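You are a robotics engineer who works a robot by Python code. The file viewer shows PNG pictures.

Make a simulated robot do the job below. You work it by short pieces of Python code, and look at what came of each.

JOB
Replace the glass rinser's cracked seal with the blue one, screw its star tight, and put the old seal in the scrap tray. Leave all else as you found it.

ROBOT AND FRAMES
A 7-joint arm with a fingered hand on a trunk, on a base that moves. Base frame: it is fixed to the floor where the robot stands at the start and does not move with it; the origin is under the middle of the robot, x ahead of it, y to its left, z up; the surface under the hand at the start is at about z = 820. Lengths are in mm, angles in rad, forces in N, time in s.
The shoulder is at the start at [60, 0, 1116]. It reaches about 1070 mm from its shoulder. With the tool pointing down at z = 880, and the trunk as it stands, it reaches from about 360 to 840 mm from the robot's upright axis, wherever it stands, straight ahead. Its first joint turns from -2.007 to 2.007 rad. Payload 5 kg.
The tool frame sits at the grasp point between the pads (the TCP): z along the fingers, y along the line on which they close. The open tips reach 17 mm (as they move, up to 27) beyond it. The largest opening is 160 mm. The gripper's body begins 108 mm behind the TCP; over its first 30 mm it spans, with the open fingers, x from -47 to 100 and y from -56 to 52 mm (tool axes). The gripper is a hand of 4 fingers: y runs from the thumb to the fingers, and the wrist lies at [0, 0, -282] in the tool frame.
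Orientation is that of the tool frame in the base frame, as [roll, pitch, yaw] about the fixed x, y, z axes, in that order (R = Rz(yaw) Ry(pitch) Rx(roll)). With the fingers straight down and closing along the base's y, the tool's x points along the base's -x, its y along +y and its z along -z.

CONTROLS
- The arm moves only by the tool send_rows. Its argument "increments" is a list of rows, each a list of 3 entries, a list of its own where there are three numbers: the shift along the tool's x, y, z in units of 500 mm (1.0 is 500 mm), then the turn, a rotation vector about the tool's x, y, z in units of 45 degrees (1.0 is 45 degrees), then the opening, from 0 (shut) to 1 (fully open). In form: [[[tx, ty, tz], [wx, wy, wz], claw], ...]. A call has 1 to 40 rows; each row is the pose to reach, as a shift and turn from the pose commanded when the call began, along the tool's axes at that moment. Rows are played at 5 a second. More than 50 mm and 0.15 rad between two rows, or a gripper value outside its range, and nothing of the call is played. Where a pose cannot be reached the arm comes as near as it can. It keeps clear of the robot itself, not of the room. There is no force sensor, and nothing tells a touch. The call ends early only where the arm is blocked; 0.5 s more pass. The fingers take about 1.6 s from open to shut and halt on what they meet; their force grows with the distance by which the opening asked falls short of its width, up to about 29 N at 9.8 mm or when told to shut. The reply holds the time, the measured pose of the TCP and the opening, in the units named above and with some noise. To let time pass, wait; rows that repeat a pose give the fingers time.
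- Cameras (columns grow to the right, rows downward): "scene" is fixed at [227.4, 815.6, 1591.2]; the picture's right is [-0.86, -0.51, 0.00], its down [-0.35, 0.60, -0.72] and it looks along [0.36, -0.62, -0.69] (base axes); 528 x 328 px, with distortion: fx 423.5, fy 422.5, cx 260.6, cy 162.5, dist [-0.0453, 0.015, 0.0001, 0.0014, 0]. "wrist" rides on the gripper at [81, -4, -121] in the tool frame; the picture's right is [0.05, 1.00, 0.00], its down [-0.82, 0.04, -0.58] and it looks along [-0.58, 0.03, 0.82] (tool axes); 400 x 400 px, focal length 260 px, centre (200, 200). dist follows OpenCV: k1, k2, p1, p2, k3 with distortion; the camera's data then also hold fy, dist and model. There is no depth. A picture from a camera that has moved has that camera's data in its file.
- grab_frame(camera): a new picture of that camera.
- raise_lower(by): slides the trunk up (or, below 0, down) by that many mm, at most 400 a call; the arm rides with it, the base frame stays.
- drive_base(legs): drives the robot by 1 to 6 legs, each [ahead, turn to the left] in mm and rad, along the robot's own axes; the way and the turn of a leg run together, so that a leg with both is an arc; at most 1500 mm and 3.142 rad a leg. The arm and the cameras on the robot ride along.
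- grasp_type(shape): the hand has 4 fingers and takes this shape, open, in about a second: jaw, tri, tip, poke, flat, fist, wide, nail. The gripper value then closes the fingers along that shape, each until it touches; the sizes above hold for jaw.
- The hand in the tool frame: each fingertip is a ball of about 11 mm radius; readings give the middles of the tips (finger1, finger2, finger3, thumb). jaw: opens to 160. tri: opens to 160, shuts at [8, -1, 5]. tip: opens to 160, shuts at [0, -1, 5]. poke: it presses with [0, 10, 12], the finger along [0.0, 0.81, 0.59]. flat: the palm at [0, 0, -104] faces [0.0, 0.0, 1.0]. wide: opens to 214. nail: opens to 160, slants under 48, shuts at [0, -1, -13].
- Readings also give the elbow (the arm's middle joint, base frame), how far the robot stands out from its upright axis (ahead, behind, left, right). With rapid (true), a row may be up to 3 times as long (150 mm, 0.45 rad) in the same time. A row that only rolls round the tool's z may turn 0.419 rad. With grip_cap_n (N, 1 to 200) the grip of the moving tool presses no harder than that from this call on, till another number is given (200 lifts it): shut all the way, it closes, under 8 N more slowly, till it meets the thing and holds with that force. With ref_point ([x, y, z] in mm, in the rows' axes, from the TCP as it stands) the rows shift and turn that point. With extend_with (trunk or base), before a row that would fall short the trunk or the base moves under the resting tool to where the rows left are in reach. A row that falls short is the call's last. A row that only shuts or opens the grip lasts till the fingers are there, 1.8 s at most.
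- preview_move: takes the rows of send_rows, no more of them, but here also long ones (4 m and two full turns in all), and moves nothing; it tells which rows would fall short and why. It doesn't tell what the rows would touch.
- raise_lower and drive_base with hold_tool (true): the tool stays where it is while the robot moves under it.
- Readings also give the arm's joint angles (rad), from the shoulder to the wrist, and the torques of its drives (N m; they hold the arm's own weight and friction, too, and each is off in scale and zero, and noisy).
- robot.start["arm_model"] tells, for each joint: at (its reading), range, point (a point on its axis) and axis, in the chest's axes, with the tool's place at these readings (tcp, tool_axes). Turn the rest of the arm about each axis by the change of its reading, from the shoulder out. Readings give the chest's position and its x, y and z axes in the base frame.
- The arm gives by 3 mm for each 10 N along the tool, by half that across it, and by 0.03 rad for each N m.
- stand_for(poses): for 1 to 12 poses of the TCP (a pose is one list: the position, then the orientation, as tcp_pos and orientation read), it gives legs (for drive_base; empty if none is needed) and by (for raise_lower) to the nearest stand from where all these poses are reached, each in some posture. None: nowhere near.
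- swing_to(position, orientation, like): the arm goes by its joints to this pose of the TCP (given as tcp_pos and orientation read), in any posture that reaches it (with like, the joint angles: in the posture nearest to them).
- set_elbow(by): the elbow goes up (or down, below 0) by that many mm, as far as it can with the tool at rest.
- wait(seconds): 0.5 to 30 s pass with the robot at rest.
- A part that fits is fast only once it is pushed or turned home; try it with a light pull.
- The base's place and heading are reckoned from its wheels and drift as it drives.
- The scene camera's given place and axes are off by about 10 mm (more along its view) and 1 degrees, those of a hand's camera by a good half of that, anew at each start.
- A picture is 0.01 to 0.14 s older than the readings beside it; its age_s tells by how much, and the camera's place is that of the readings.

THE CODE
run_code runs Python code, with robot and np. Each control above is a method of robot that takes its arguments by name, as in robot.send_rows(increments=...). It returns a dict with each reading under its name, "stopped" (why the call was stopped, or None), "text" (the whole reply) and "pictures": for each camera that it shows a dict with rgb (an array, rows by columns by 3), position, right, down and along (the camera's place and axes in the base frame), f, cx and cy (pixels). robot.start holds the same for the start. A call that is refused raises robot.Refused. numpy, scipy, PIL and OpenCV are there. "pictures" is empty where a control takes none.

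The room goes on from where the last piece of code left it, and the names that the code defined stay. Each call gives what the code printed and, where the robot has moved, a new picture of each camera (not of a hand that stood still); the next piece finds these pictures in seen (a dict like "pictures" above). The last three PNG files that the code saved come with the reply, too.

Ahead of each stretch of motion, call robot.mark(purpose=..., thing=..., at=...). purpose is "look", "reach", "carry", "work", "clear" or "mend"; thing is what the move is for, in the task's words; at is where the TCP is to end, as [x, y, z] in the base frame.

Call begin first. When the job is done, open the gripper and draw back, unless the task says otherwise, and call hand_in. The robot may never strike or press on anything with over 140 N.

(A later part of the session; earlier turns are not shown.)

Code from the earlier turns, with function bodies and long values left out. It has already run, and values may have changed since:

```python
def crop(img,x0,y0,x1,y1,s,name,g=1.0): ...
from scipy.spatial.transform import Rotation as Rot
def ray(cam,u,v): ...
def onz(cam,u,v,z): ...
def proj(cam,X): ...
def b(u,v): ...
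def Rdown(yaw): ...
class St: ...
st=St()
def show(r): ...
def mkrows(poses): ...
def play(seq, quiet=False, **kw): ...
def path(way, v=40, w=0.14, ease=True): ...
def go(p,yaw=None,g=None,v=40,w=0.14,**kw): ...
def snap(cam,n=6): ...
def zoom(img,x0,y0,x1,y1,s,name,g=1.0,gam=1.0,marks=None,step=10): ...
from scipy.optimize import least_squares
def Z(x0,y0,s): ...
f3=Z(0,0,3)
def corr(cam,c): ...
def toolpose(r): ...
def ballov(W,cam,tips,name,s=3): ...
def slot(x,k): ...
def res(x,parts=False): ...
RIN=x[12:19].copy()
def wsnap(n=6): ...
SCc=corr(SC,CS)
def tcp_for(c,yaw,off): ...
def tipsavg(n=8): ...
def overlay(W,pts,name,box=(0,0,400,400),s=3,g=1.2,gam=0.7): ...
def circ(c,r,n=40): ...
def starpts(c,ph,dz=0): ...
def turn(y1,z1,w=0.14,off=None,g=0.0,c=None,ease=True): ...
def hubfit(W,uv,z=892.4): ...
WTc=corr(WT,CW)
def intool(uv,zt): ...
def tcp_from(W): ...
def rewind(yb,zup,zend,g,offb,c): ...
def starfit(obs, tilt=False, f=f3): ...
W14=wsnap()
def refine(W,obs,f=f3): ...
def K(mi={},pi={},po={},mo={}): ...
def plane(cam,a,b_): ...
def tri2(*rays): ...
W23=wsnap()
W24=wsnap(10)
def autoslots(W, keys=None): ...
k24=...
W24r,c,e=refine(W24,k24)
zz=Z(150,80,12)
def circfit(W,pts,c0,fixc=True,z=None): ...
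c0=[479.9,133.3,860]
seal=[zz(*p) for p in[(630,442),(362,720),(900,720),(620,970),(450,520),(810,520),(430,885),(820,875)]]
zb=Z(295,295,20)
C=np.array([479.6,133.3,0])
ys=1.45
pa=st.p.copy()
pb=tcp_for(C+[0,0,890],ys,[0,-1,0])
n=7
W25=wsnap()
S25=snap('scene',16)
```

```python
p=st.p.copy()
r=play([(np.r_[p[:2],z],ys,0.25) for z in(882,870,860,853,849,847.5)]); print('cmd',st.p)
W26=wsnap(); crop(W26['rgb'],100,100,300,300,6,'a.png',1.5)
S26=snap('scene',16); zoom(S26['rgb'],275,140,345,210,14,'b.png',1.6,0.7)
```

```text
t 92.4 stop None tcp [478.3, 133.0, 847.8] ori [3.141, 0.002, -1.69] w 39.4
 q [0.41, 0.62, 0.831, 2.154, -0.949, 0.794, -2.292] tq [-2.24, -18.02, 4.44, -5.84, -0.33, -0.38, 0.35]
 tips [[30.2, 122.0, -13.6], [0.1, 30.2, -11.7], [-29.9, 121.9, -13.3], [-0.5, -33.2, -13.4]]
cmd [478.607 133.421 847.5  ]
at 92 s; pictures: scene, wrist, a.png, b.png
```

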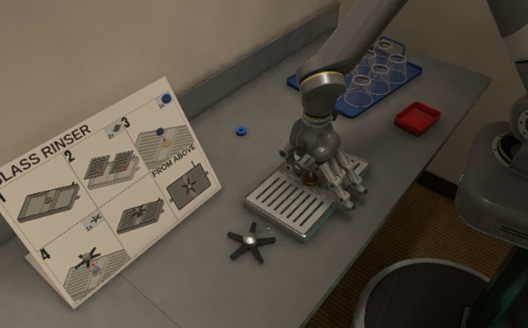

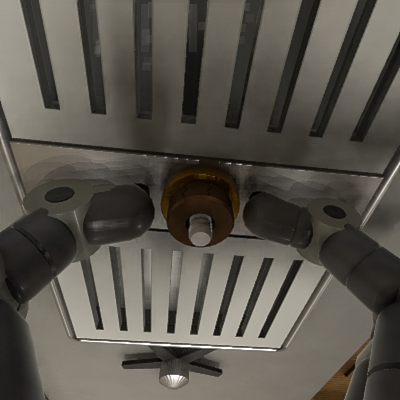

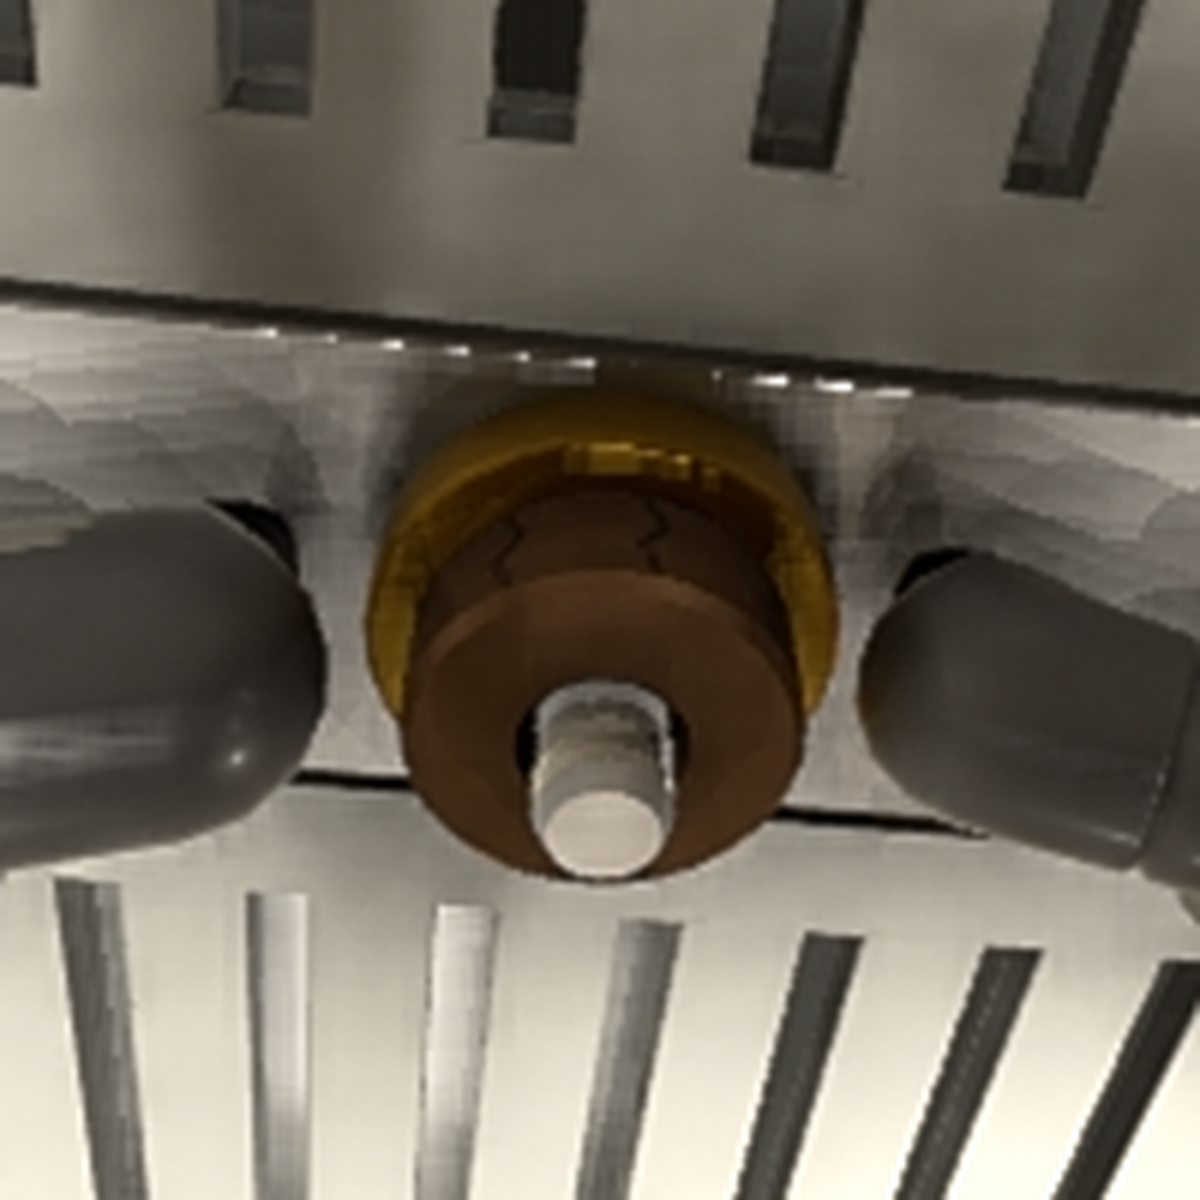

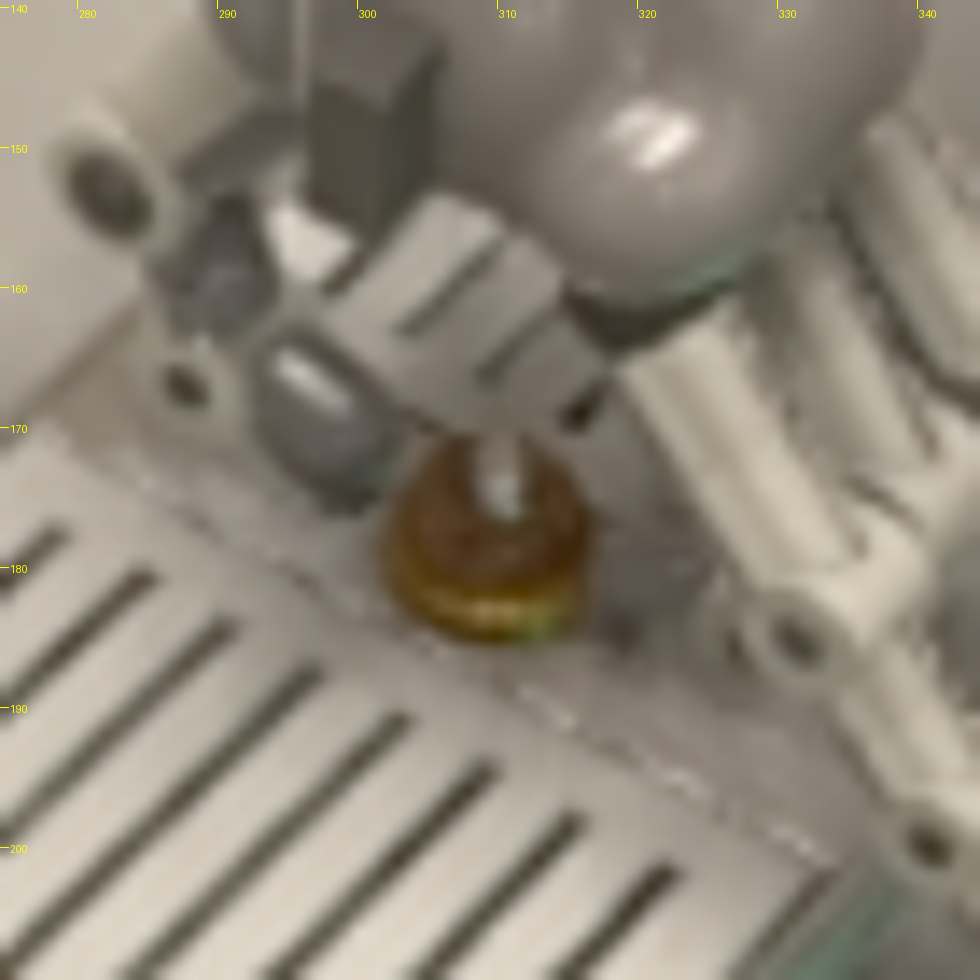

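```python
p=st.p+Rdown(ys)@np.array([0,0.6,0]); p[2]=850.8
r=play([(p,ys,0.25),(p,ys,0.0)],grip_cap_n=10)
W27=wsnap(); crop(W27['rgb'],100,100,300,300,6,'a.png',1.5)
robot.mark(purpose='carry',thing='old seal',at=[313,-257,850])
r=play([(p+[0,0,d],ys,0) for d in(4,10,17,25,34)])
W28=wsnap(); crop(W28['rgb'],100,100,300,300,6,'b.png',1.5)
```

```text
t 93.9 stop None tcp [477.9, 133.6, 849.6] ori [3.14, 0.002, -1.688] w 27.2
 q [0.414, 0.613, 0.84, 2.155, -0.944, 0.799, -2.299] tq [-2.17, -18.98, 4.33, -6.77, -0.52, -0.89, 0.34]
 tips [[30.5, 112.1, -3.6], [-0.4, 23.9, -11.2], [-30.1, 112.1, -4.7], [1.1, -28.6, -13.7]]
t 95.3 stop None tcp [477.7, 132.1, 885.2] ori [-3.14, 0.002, -1.69] w 23.3
 q [0.475, 0.546, 0.913, 2.149, -0.878, 0.869, -2.384] tq [-1.59, -16.44, 4.48, -6.94, -0.18, -0.19, 0.22]
 tips [[30.5, 100.7, 2.3], [0.1, 20.7, -12.3], [-29.5, 98.8, 3.4], [0.4, -26.0, -14.2]]
at 95 s; pictures: scene, wrist, a.png, b.png
```

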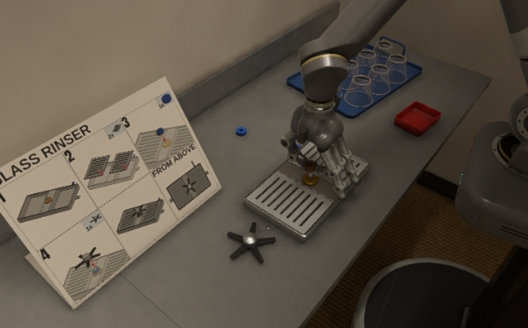

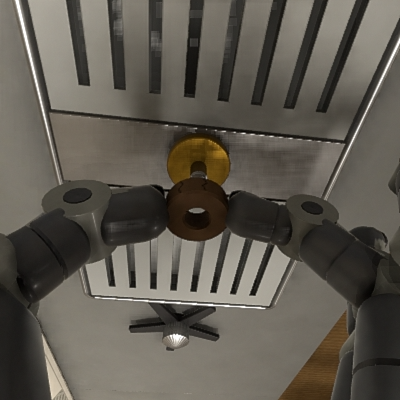

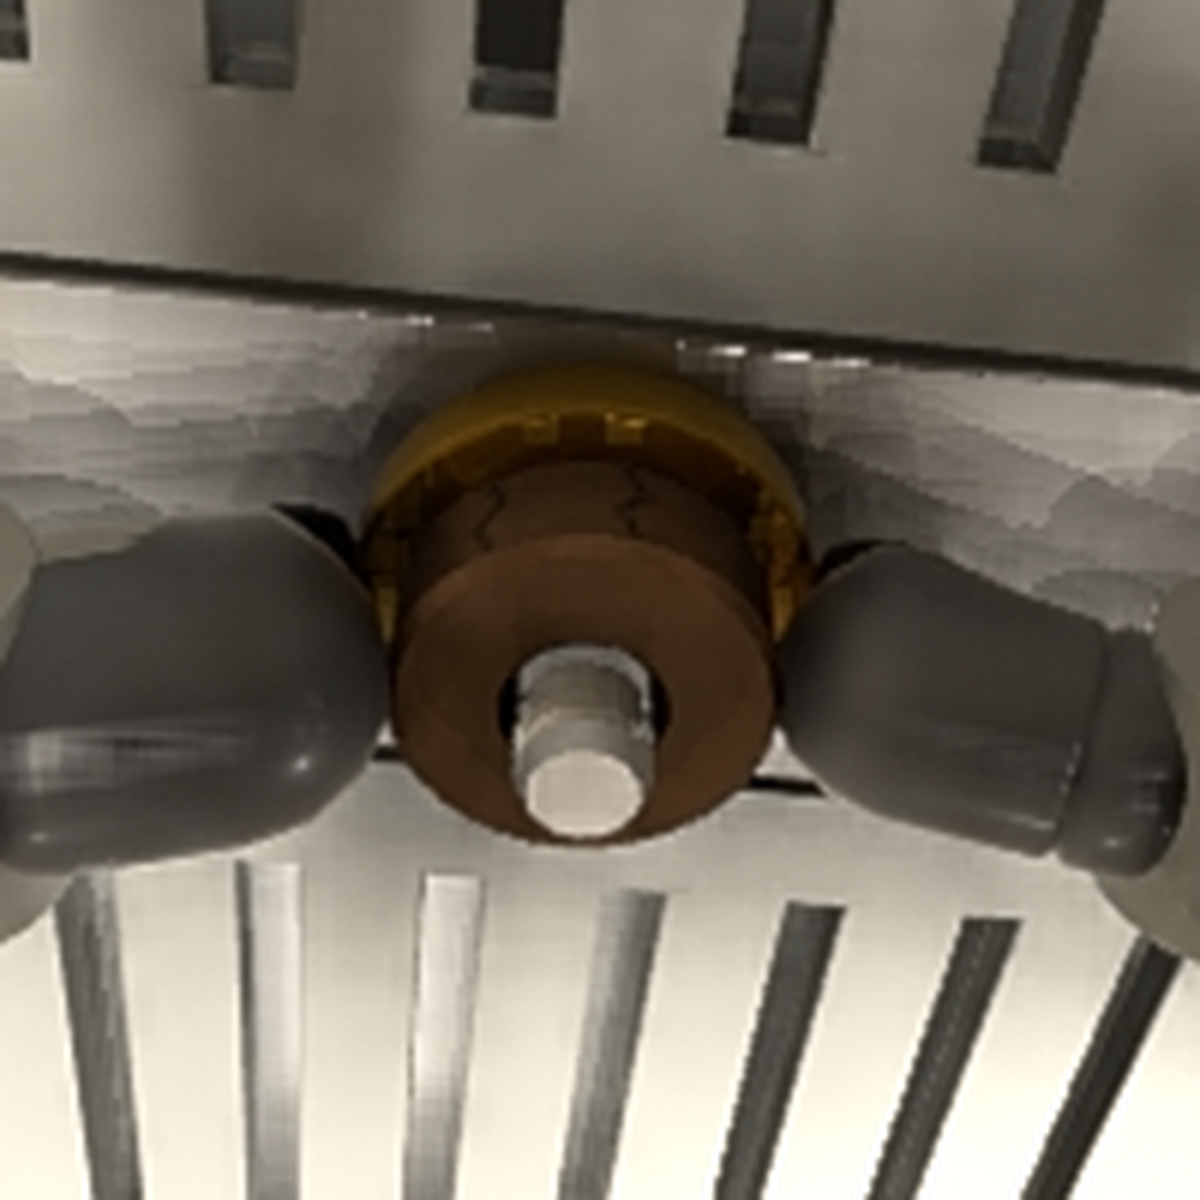

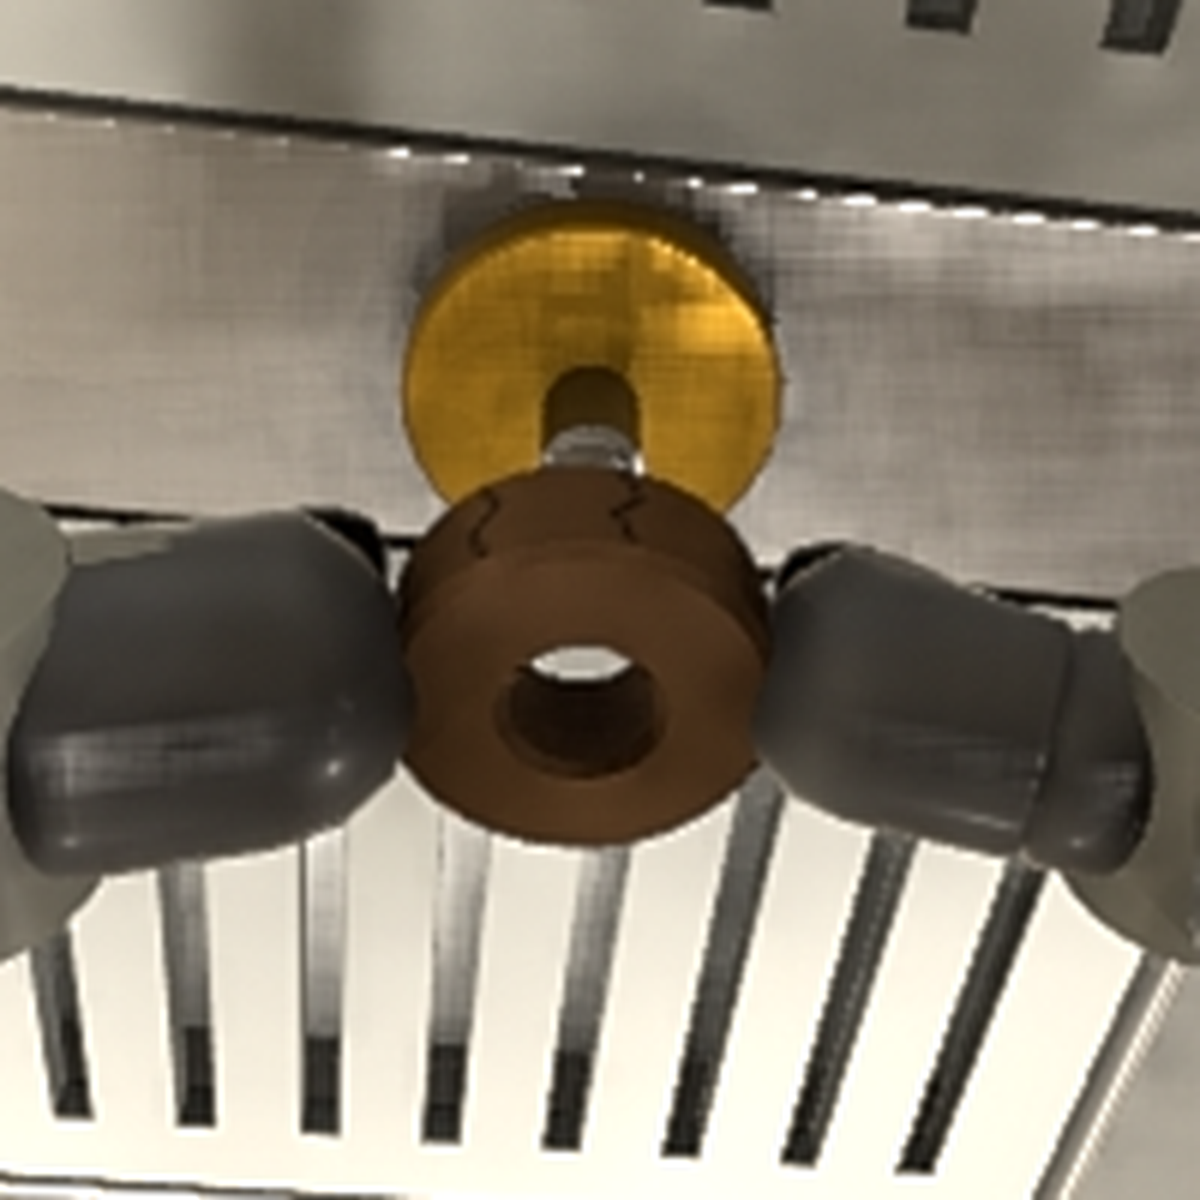

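```python
TR=np.array([313.,-257,0]); yt=-0.274
seq=path([([462,80,915],1.25,0),([350,-180,915],0.05,0),(TR+[0,0,880],yt,0)],v=42,w=0.14)
print(robot.preview_move(increments=mkrows([(p,Rdown(y),g) for p,y,g in seq]+[(TR+[0,0,830],Rdown(yt),0)]))['text'])
r=play(seq)
W29=wsnap(); crop(W29['rgb'],0,0,400,400,3,'a.png',1.4)
S29=snap('scene',12); zoom(S29['rgb'],370,60,470,150,10,'b.png',1.6,0.7)
```

```text
every row is in reach
fingertips at the last pose, as now bent (base frame): [[311.0, -152.0, 827.0], [318.0, -237.0, 842.0], [368.0, -171.0, 826.0], [306.0, -282.0, 844.0]]
t 98.7 stop None tcp [314.1, -259.4, 880.6] ori [-3.14, -0.003, 2.862] w 23.2
 q [1.316, 0.283, 0.559, 2.377, -0.457, 0.632, -1.974] tq [-1.57, -14.41, 0.72, -5.47, -0.38, -0.25, 0.31]
 tips [[30.5, 100.7, 2.3], [0.1, 20.7, -12.3], [-29.5, 98.8, 3.4], [0.4, -26.0, -14.2]]
at 99 s; pictures: scene, wrist, a.png, b.png
```

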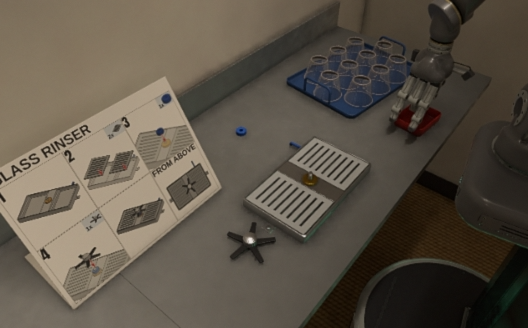

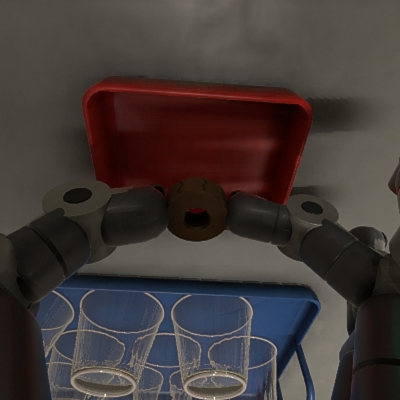

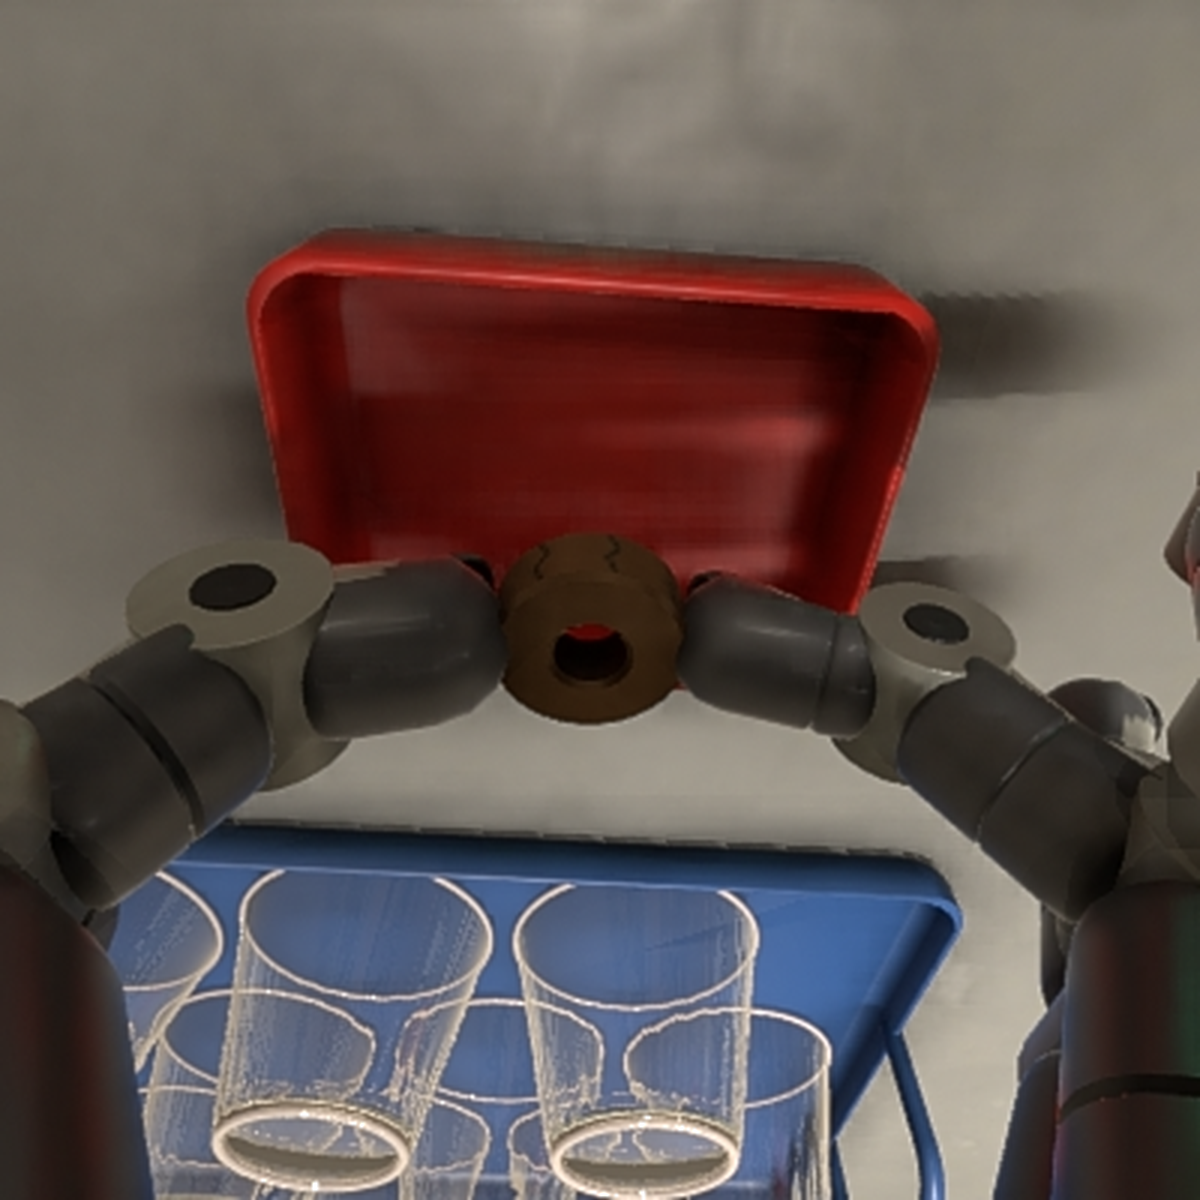

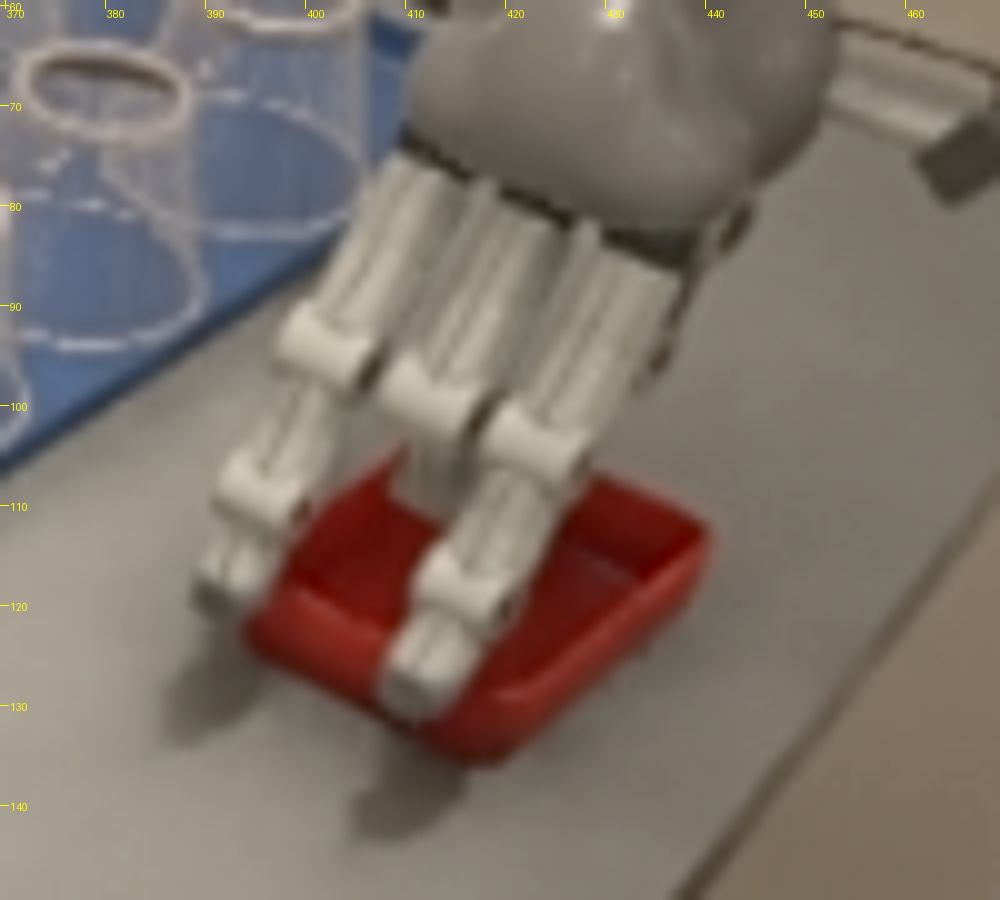

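```python
zs=Z(370,60,10)
print(tri2(ray(SCc,*zs(708,530)),ray(W29,*f3(262,278))))
print(tri2(ray(SCc,*zs(500,700)),ray(W29,*f3(925,312))))
print(tri2(ray(SCc,*zs(485,768)),ray(W29,*f3(880,270))))
for xx in(12,15,18):
    o,r_=ray(WTc,*f3(232,587)); print('thumb joint',o+r_*(xx-o[0])/r_[0]); o,r_=ray(WTc,*f3(936,624)); print('finger joint',o+r_*(xx-3-o[0])/r_[0])
print([onz(W29,*f3(*p),846) for p in[(262,278),(925,312),(290,530),(862,610)]])
```

```text
(array([ 260.577, -303.325,  847.503]), [np.float64(0.57), np.float64(0.57)])
(array([ 293.199, -195.435,  846.022]), [np.float64(0.74), np.float64(0.74)])
(array([ 291.426, -195.96 ,  821.712]), [np.float64(0.74), np.float64(0.74)])
thumb joint [ 12.    -49.553 -19.482]
finger joint [  9.     46.435 -17.692]
thumb joint [ 15.    -47.318 -23.721]
finger joint [ 12.     44.026 -21.816]
thumb joint [ 18.    -45.082 -27.96 ]
finger joint [ 15.     41.616 -25.939]
[array([ 261.334, -304.081,  846.   ]), array([ 292.438, -195.39 ,  846.   ]), array([ 307.262, -321.385,  846.   ]), array([ 354.49 , -208.485,  846.   ])]
at 99 s; pictures: none, as the robot has not moved
```

```python
p=TR+Rdown(yt)@np.array([0,5,0])+[-1,1,0]
r=play([(p+[0,0,z],yt,0) for z in(872,858,847,841,839)],quiet=True); print(r['tcp_pos'])
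robot.mark(purpose='clear',thing='old seal',at=[float(p[0]),float(p[1]),900])
r=play([(p+[0,0,839],yt,0.22)])
W30=wsnap(3); crop(W30['rgb'],0,0,400,400,3,'a.png',1.6)
```

```text
[313.0, -250.7, 841.0]
t 101.1 stop None tcp [313.3, -251.6, 840.2] ori [-3.14, 0.004, 2.865] w 35.8
 q [1.23, 0.379, 0.478, 2.402, -0.543, 0.499, -1.822] tq [-2.18, -14.45, 0.29, -3.86, -0.27, -0.39, 0.28]
 tips [[29.2, 104.0, 1.4], [0.7, 28.6, -11.5], [-30.0, 102.8, 1.1], [-0.5, -30.6, -13.6]]
at 101 s; pictures: scene, wrist, a.png
```

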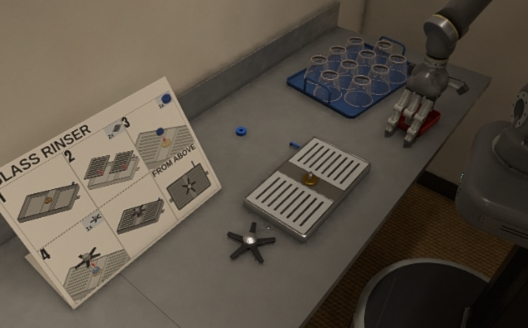

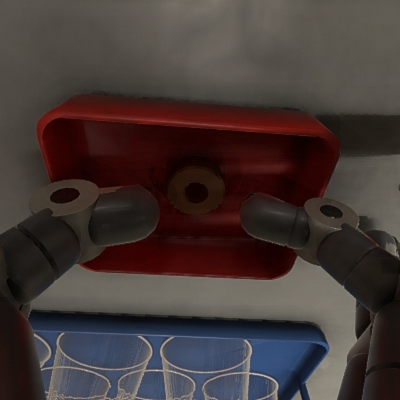

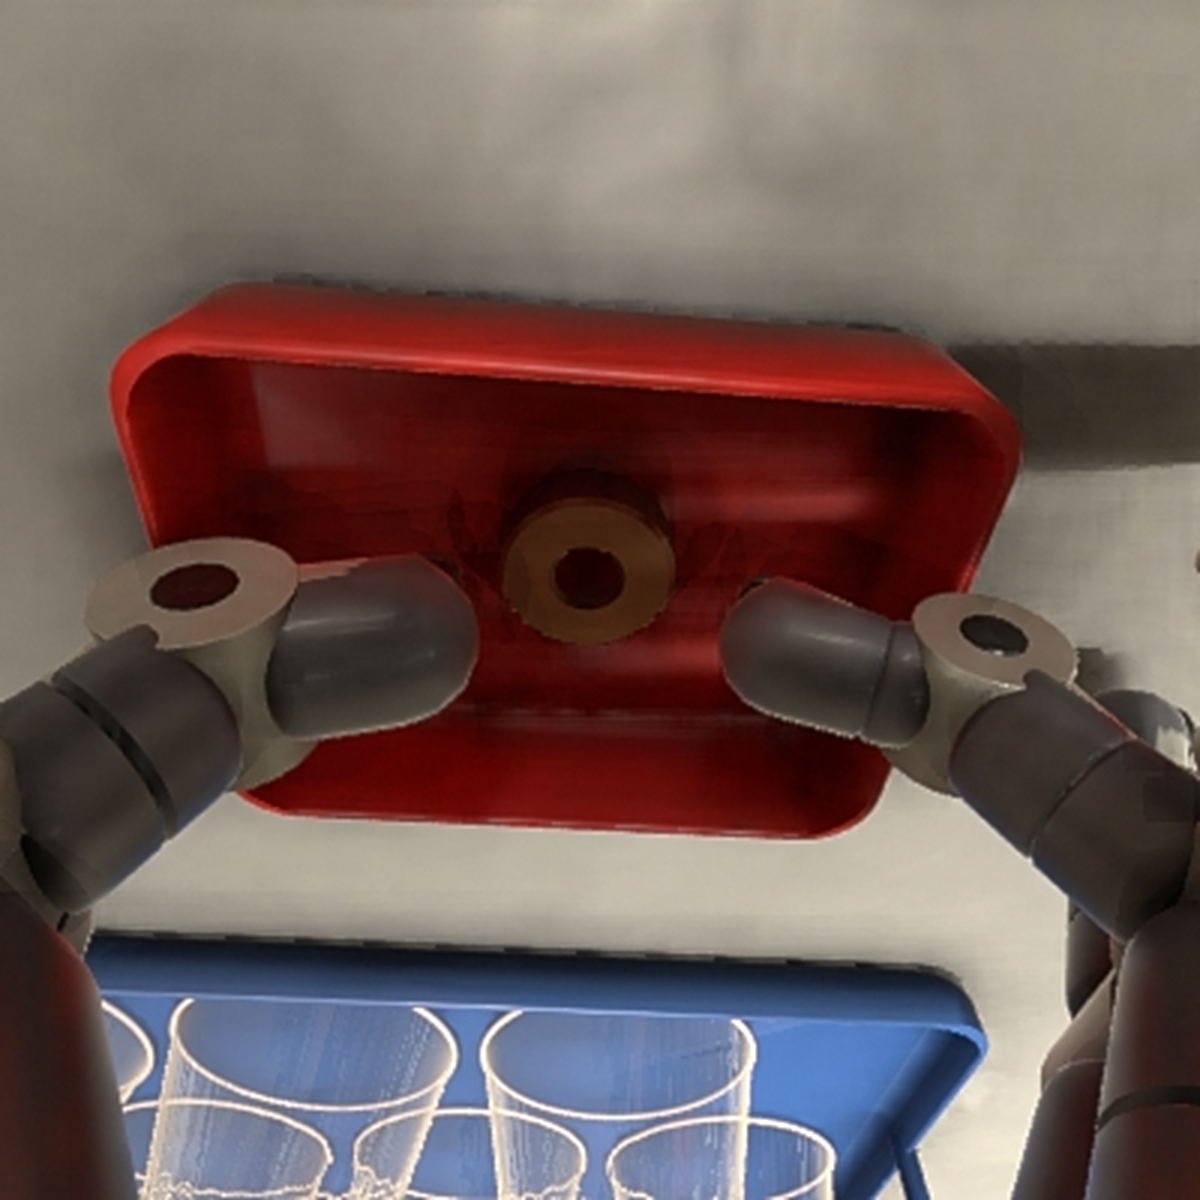

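```python
print('hose',onz(SCc,*b(490,235),830))
BL=np.array([739.,29.5,0]); ybl=0.8
robot.mark(purpose='reach',thing='blue seal',at=[739,29,821])
p=st.p.copy()
seq=path([(p+[0,0,35],yt,0.22),([350,-180,925],yt+0.1,0.25),([480,-55,935],0.2,0.25),([690,15,895],0.72,0.25),(BL+[0,0,858],ybl,0.25)],v=42,w=0.14)
r=play(seq)
W31=wsnap(); crop(W31['rgb'],100,100,300,300,6,'a.png',1.4)
```

```text
hose [591.864  15.362 830.   ]
t 104.9 stop None tcp [738.6, 30.0, 858.9] ori [-3.141, -0.006, -2.341] w 39.3
 q [0.321, 1.012, 0.658, 1.241, -0.988, 1.29, -2.34] tq [-1.01, -32.17, 6.18, -8.42, -0.18, -0.29, 0.24]
 tips [[30.2, 124.3, -14.8], [-0.4, 30.1, -10.6], [-30.2, 124.1, -13.1], [-0.1, -31.9, -14.5]]
at 105 s; pictures: scene, wrist, a.png
```

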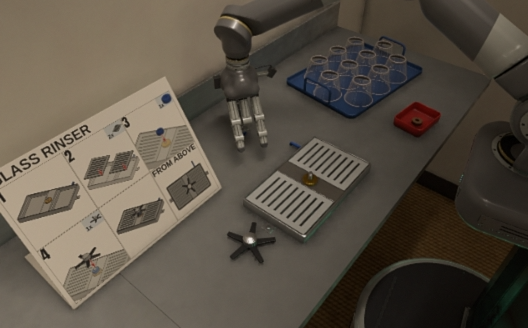

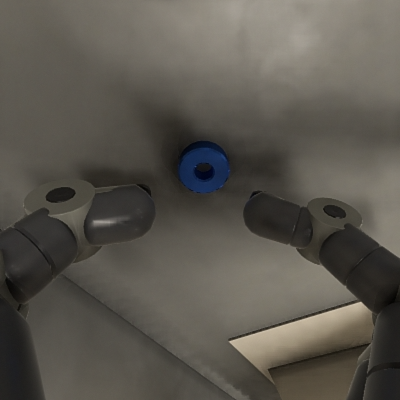

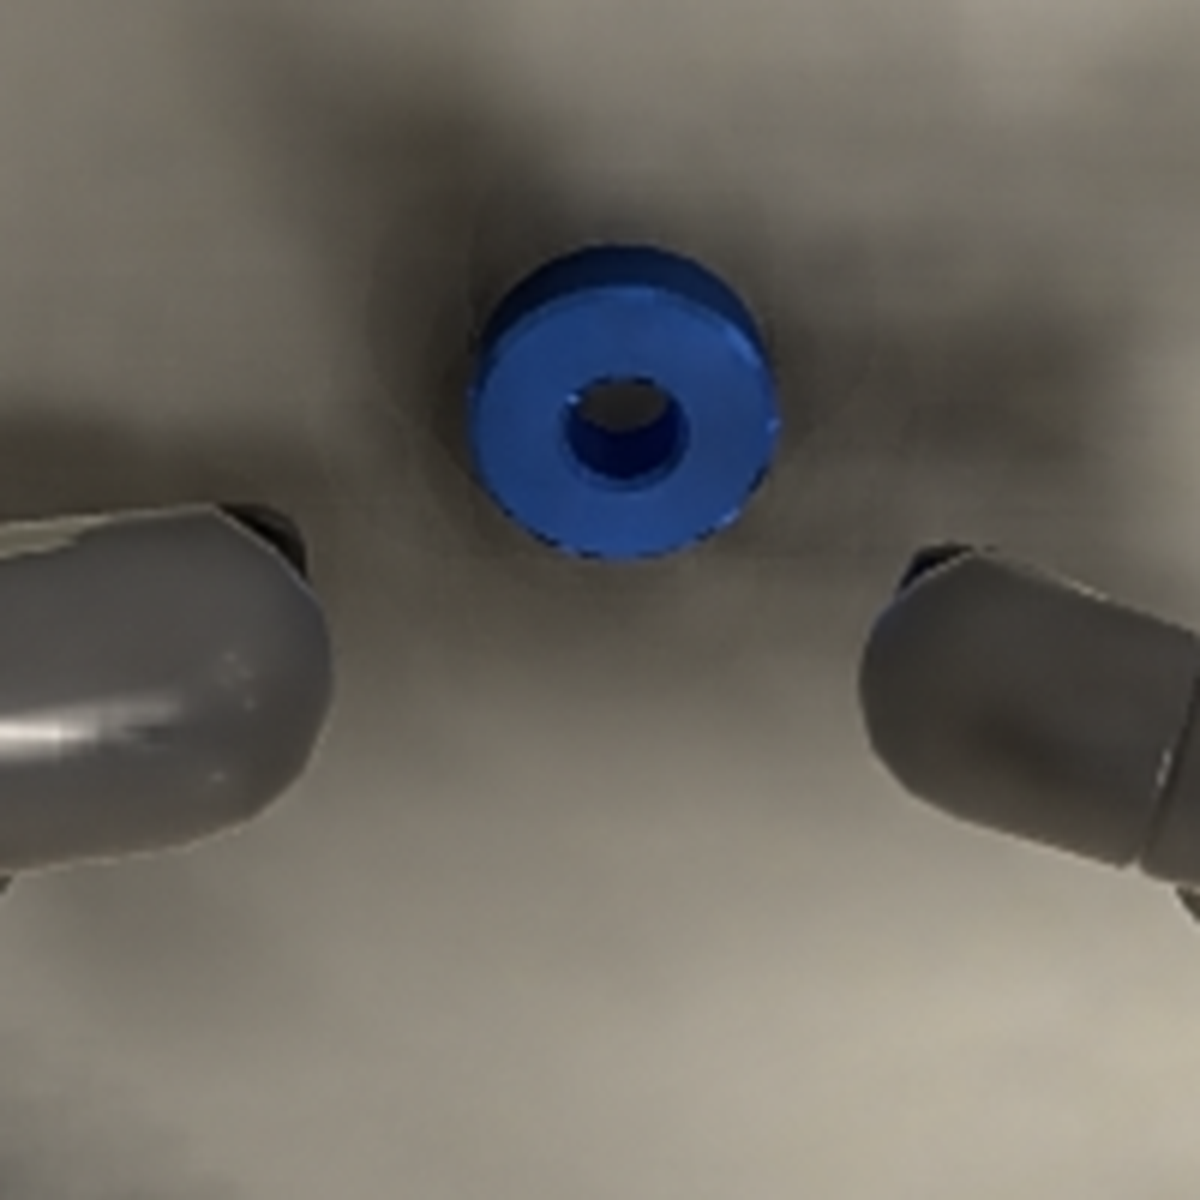

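```python
z6=Z(100,100,6)
def ringfit(pts,r=None,z=None,tilt=False,cam=None,x0=(0,0,0)):
    cam=WTc if cam is None else cam
    rays=[ray(cam,*p) for p in pts]
    def rs(x):
        c=np.array([x[0],x[1],x[2] if z is None else z]); rr=x[3] if r is None else r
        n=Rot.from_rotvec([x[4],x[5],0]).apply([0,0,1]) if tilt else np.array([0,0,1.])
        return [np.linalg.norm(o+d*((c-o)@n)/(d@n)-c)-rr for o,d in rays]
    s=least_squares(rs,list(x0)+[14.7]+([0,0] if tilt else [])); return s.x,round(float(np.sqrt(np.mean(s.fun**2))),2)
old27=[z6(*p) for p in[(585,533),(393,695),(777,700),(585,847),(455,575),(718,580),(440,795),(725,800)]]
print('old on seat',ringfit(old27,r=14.75),tcp_from(W27)[0])
bl=[z6(*p) for p in[(625,287),(470,422),(779,425),(622,562),(515,328),(735,330),(510,518),(735,520)]]
x,e=ringfit(bl,r=14.75); print('blue',x,e); p,R=tcp_from(W31); print(p+R@x[:3])
print(ringfit(bl,z=p[2]-831))
print('bottom',ringfit([z6(*q) for q in[(622,245),(540,268),(705,268),(490,325),(757,330)]],r=14.75))
```

```text
old on seat (array([ -1.509,  -1.388, -13.436,  14.7  ]), 0.24) [478.614 132.998 851.659]
blue [  58.192   -8.325 -104.886   14.7  ] 0.0
[705.227 -16.899 964.847]
(array([-1.671,  2.332,  0.   , 15.078]), 0.08)
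bottom (array([-1.793,  2.293, 39.886, 14.7  ]), 0.03)
at 105 s; pictures: none, as the robot has not moved
```

```python
p=st.p+Rdown(ybl)@np.array([-1.7,3.6,0]); p[2]=0
r=play([(p+[0,0,z],ybl,0.25) for z in(850,838,828,822,819)]); print('cmd',st.p)
W32=wsnap(); crop(W32['rgb'],100,100,300,300,6,'a.png',1.5)
```

```text
t 106.3 stop None tcp [737.4, 33.8, 818.9] ori [-3.139, -0.004, -2.341] w 39.6
 q [0.309, 1.065, 0.641, 1.248, -0.993, 1.218, -2.295] tq [-1.16, -31.79, 5.46, -7.89, -0.23, -0.22, 0.21]
 tips [[30.2, 124.3, -14.8], [0.4, 30.7, -11.7], [-30.2, 124.1, -13.1], [-0.1, -31.9, -14.5]]
cmd [737.602  33.228 819.   ]
at 106 s; pictures: scene, wrist, a.png
```

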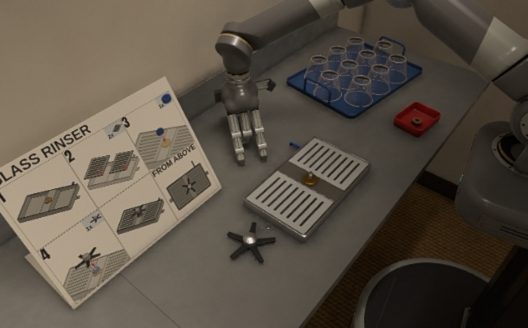

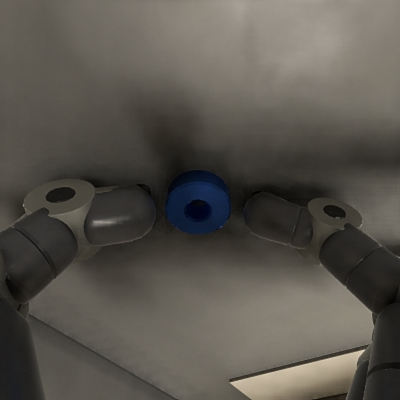

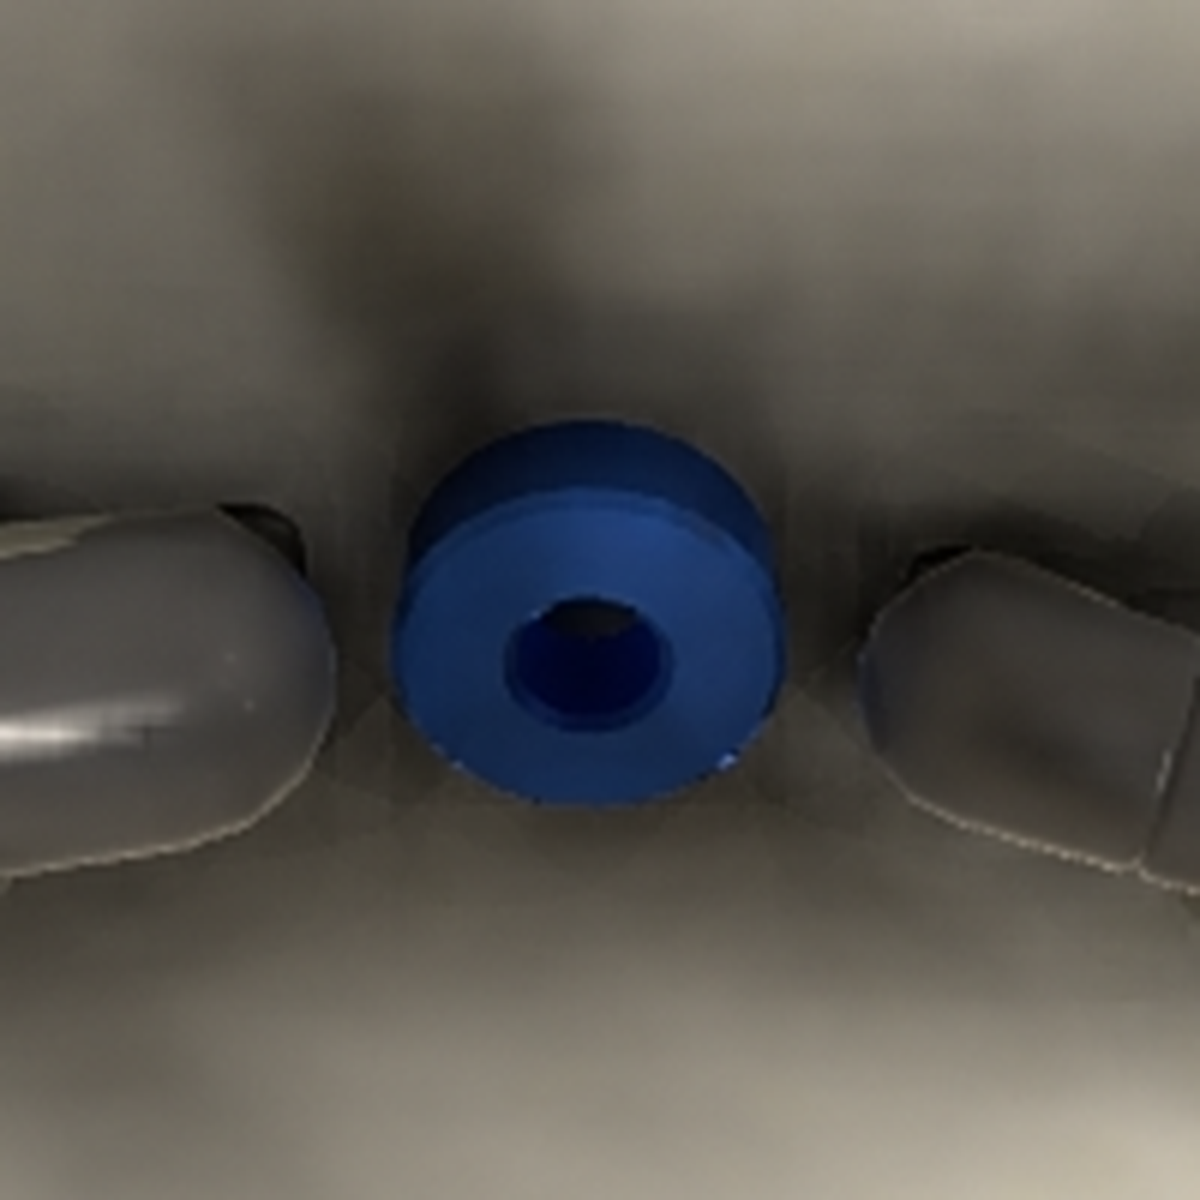

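```python
bl=[z6(*p) for p in[(590,487),(392,655),(788,665),(590,806),(450,535),(735,545),(445,755),(735,765)]]
x,e=ringfit(bl,r=15.05,x0=(0,0,-10)); print('blue',x,e, tcp_from(W32)[0])
p=st.p.copy(); p[2]=816.8
r=play([(p,ybl,0.25)])
r=play([(p,ybl,0.135)],grip_cap_n=10)
W33=wsnap(); crop(W33['rgb'],100,100,300,300,6,'a.png',1.5)
```

```text
blue [  0.646  -1.008 -11.053  14.7  ] 0.25 [738.63   33.443 818.996]
t 106.8 stop None tcp [737.1, 34.1, 818.4] ori [-3.139, -0.004, -2.341] w 39.7
 q [0.309, 1.066, 0.641, 1.25, -0.991, 1.216, -2.293] tq [-1.36, -30.41, 5.29, -7.22, -0.35, -0.67, 0.33]
 tips [[30.2, 124.3, -14.8], [0.4, 30.7, -11.7], [-30.2, 124.1, -13.1], [-0.1, -31.9, -14.5]]
t 107.7 stop None tcp [737.8, 32.7, 818.3] ori [-3.141, -0.002, -2.342] w 27.6
 q [0.309, 1.066, 0.641, 1.248, -0.991, 1.216, -2.295] tq [-1.64, -29.78, 5.21, -6.8, -0.38, -0.38, 0.25]
 tips [[30.2, 124.3, -14.8], [0.5, 22.9, -12.3], [-29.8, 120.0, -10.8], [0.0, -27.1, -14.7]]
at 108 s; pictures: scene, wrist, a.png
```

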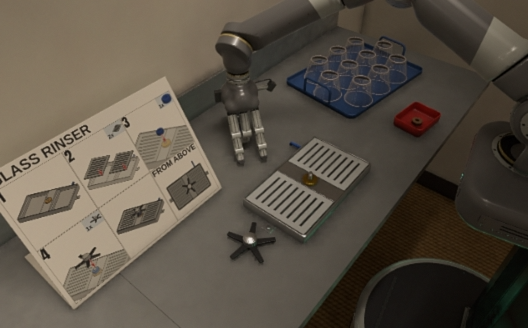

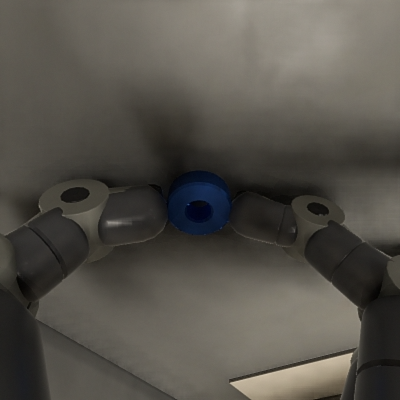

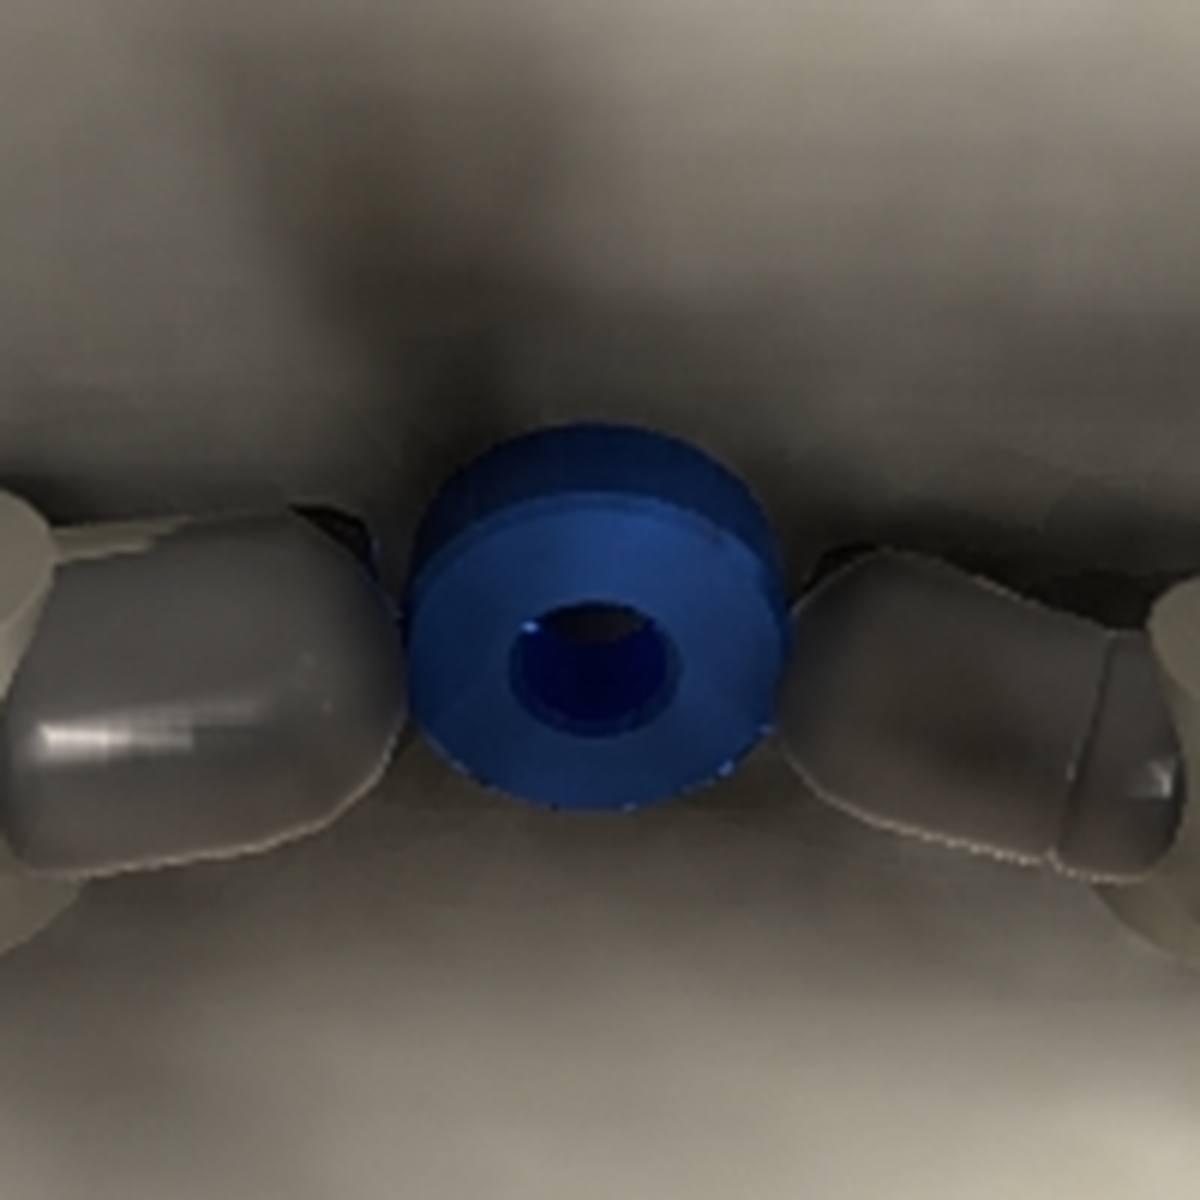

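```python
ys=1.40
robot.mark(purpose='carry',thing='blue seal',at=[479,133,853])
p=st.p.copy(); g=0.135
r=play([(p+[0,0,d],ybl,g) for d in(5,13,21,30)],quiet=True); print(r['grip_width'],r['fingertips'])
W34=wsnap(3); crop(W34['rgb'],100,100,300,300,6,'a.png',1.5)
px=W34['rgb'][195:225,175:225].mean((0,1)); print(px)
if r['grip_width']>23.5 and px[2]>px[0]*1.5:
    pe=tcp_for([479.7,133.3,884],ys,[0.5,-1,0])
    r=play(path([(p+[-25,10,62],ybl+0.05,g),([540,112,903],1.28,g),(pe+[0,0,12],ys,g),(pe,ys,g)],v=36))
    W35=wsnap(); crop(W35['rgb'],100,100,300,300,6,'b.png',1.5); crop(W35['rgb'],0,0,400,400,3,'c.png',1.4)
```

```text
24.1 [[30.4, 96.7, 3.0], [0.8, 22.1, -12.2], [-29.7, 103.3, -0.1], [0.4, -25.7, -13.9]]
[13.165 23.7   45.506]
t 111.7 stop None tcp [478.4, 133.4, 884.5] ori [-3.141, 0.004, -1.742] w 24.1
 q [0.513, 0.583, 0.963, 2.147, -0.942, 0.892, -2.288] tq [-1.32, -16.4, 5.19, -6.15, -0.2, -0.29, 0.25]
 tips [[30.3, 94.7, 3.9], [0.8, 22.1, -12.2], [-30.2, 94.1, 4.5], [0.4, -25.7, -13.9]]
at 112 s; pictures: scene, wrist, a.png, b.png, c.png
```

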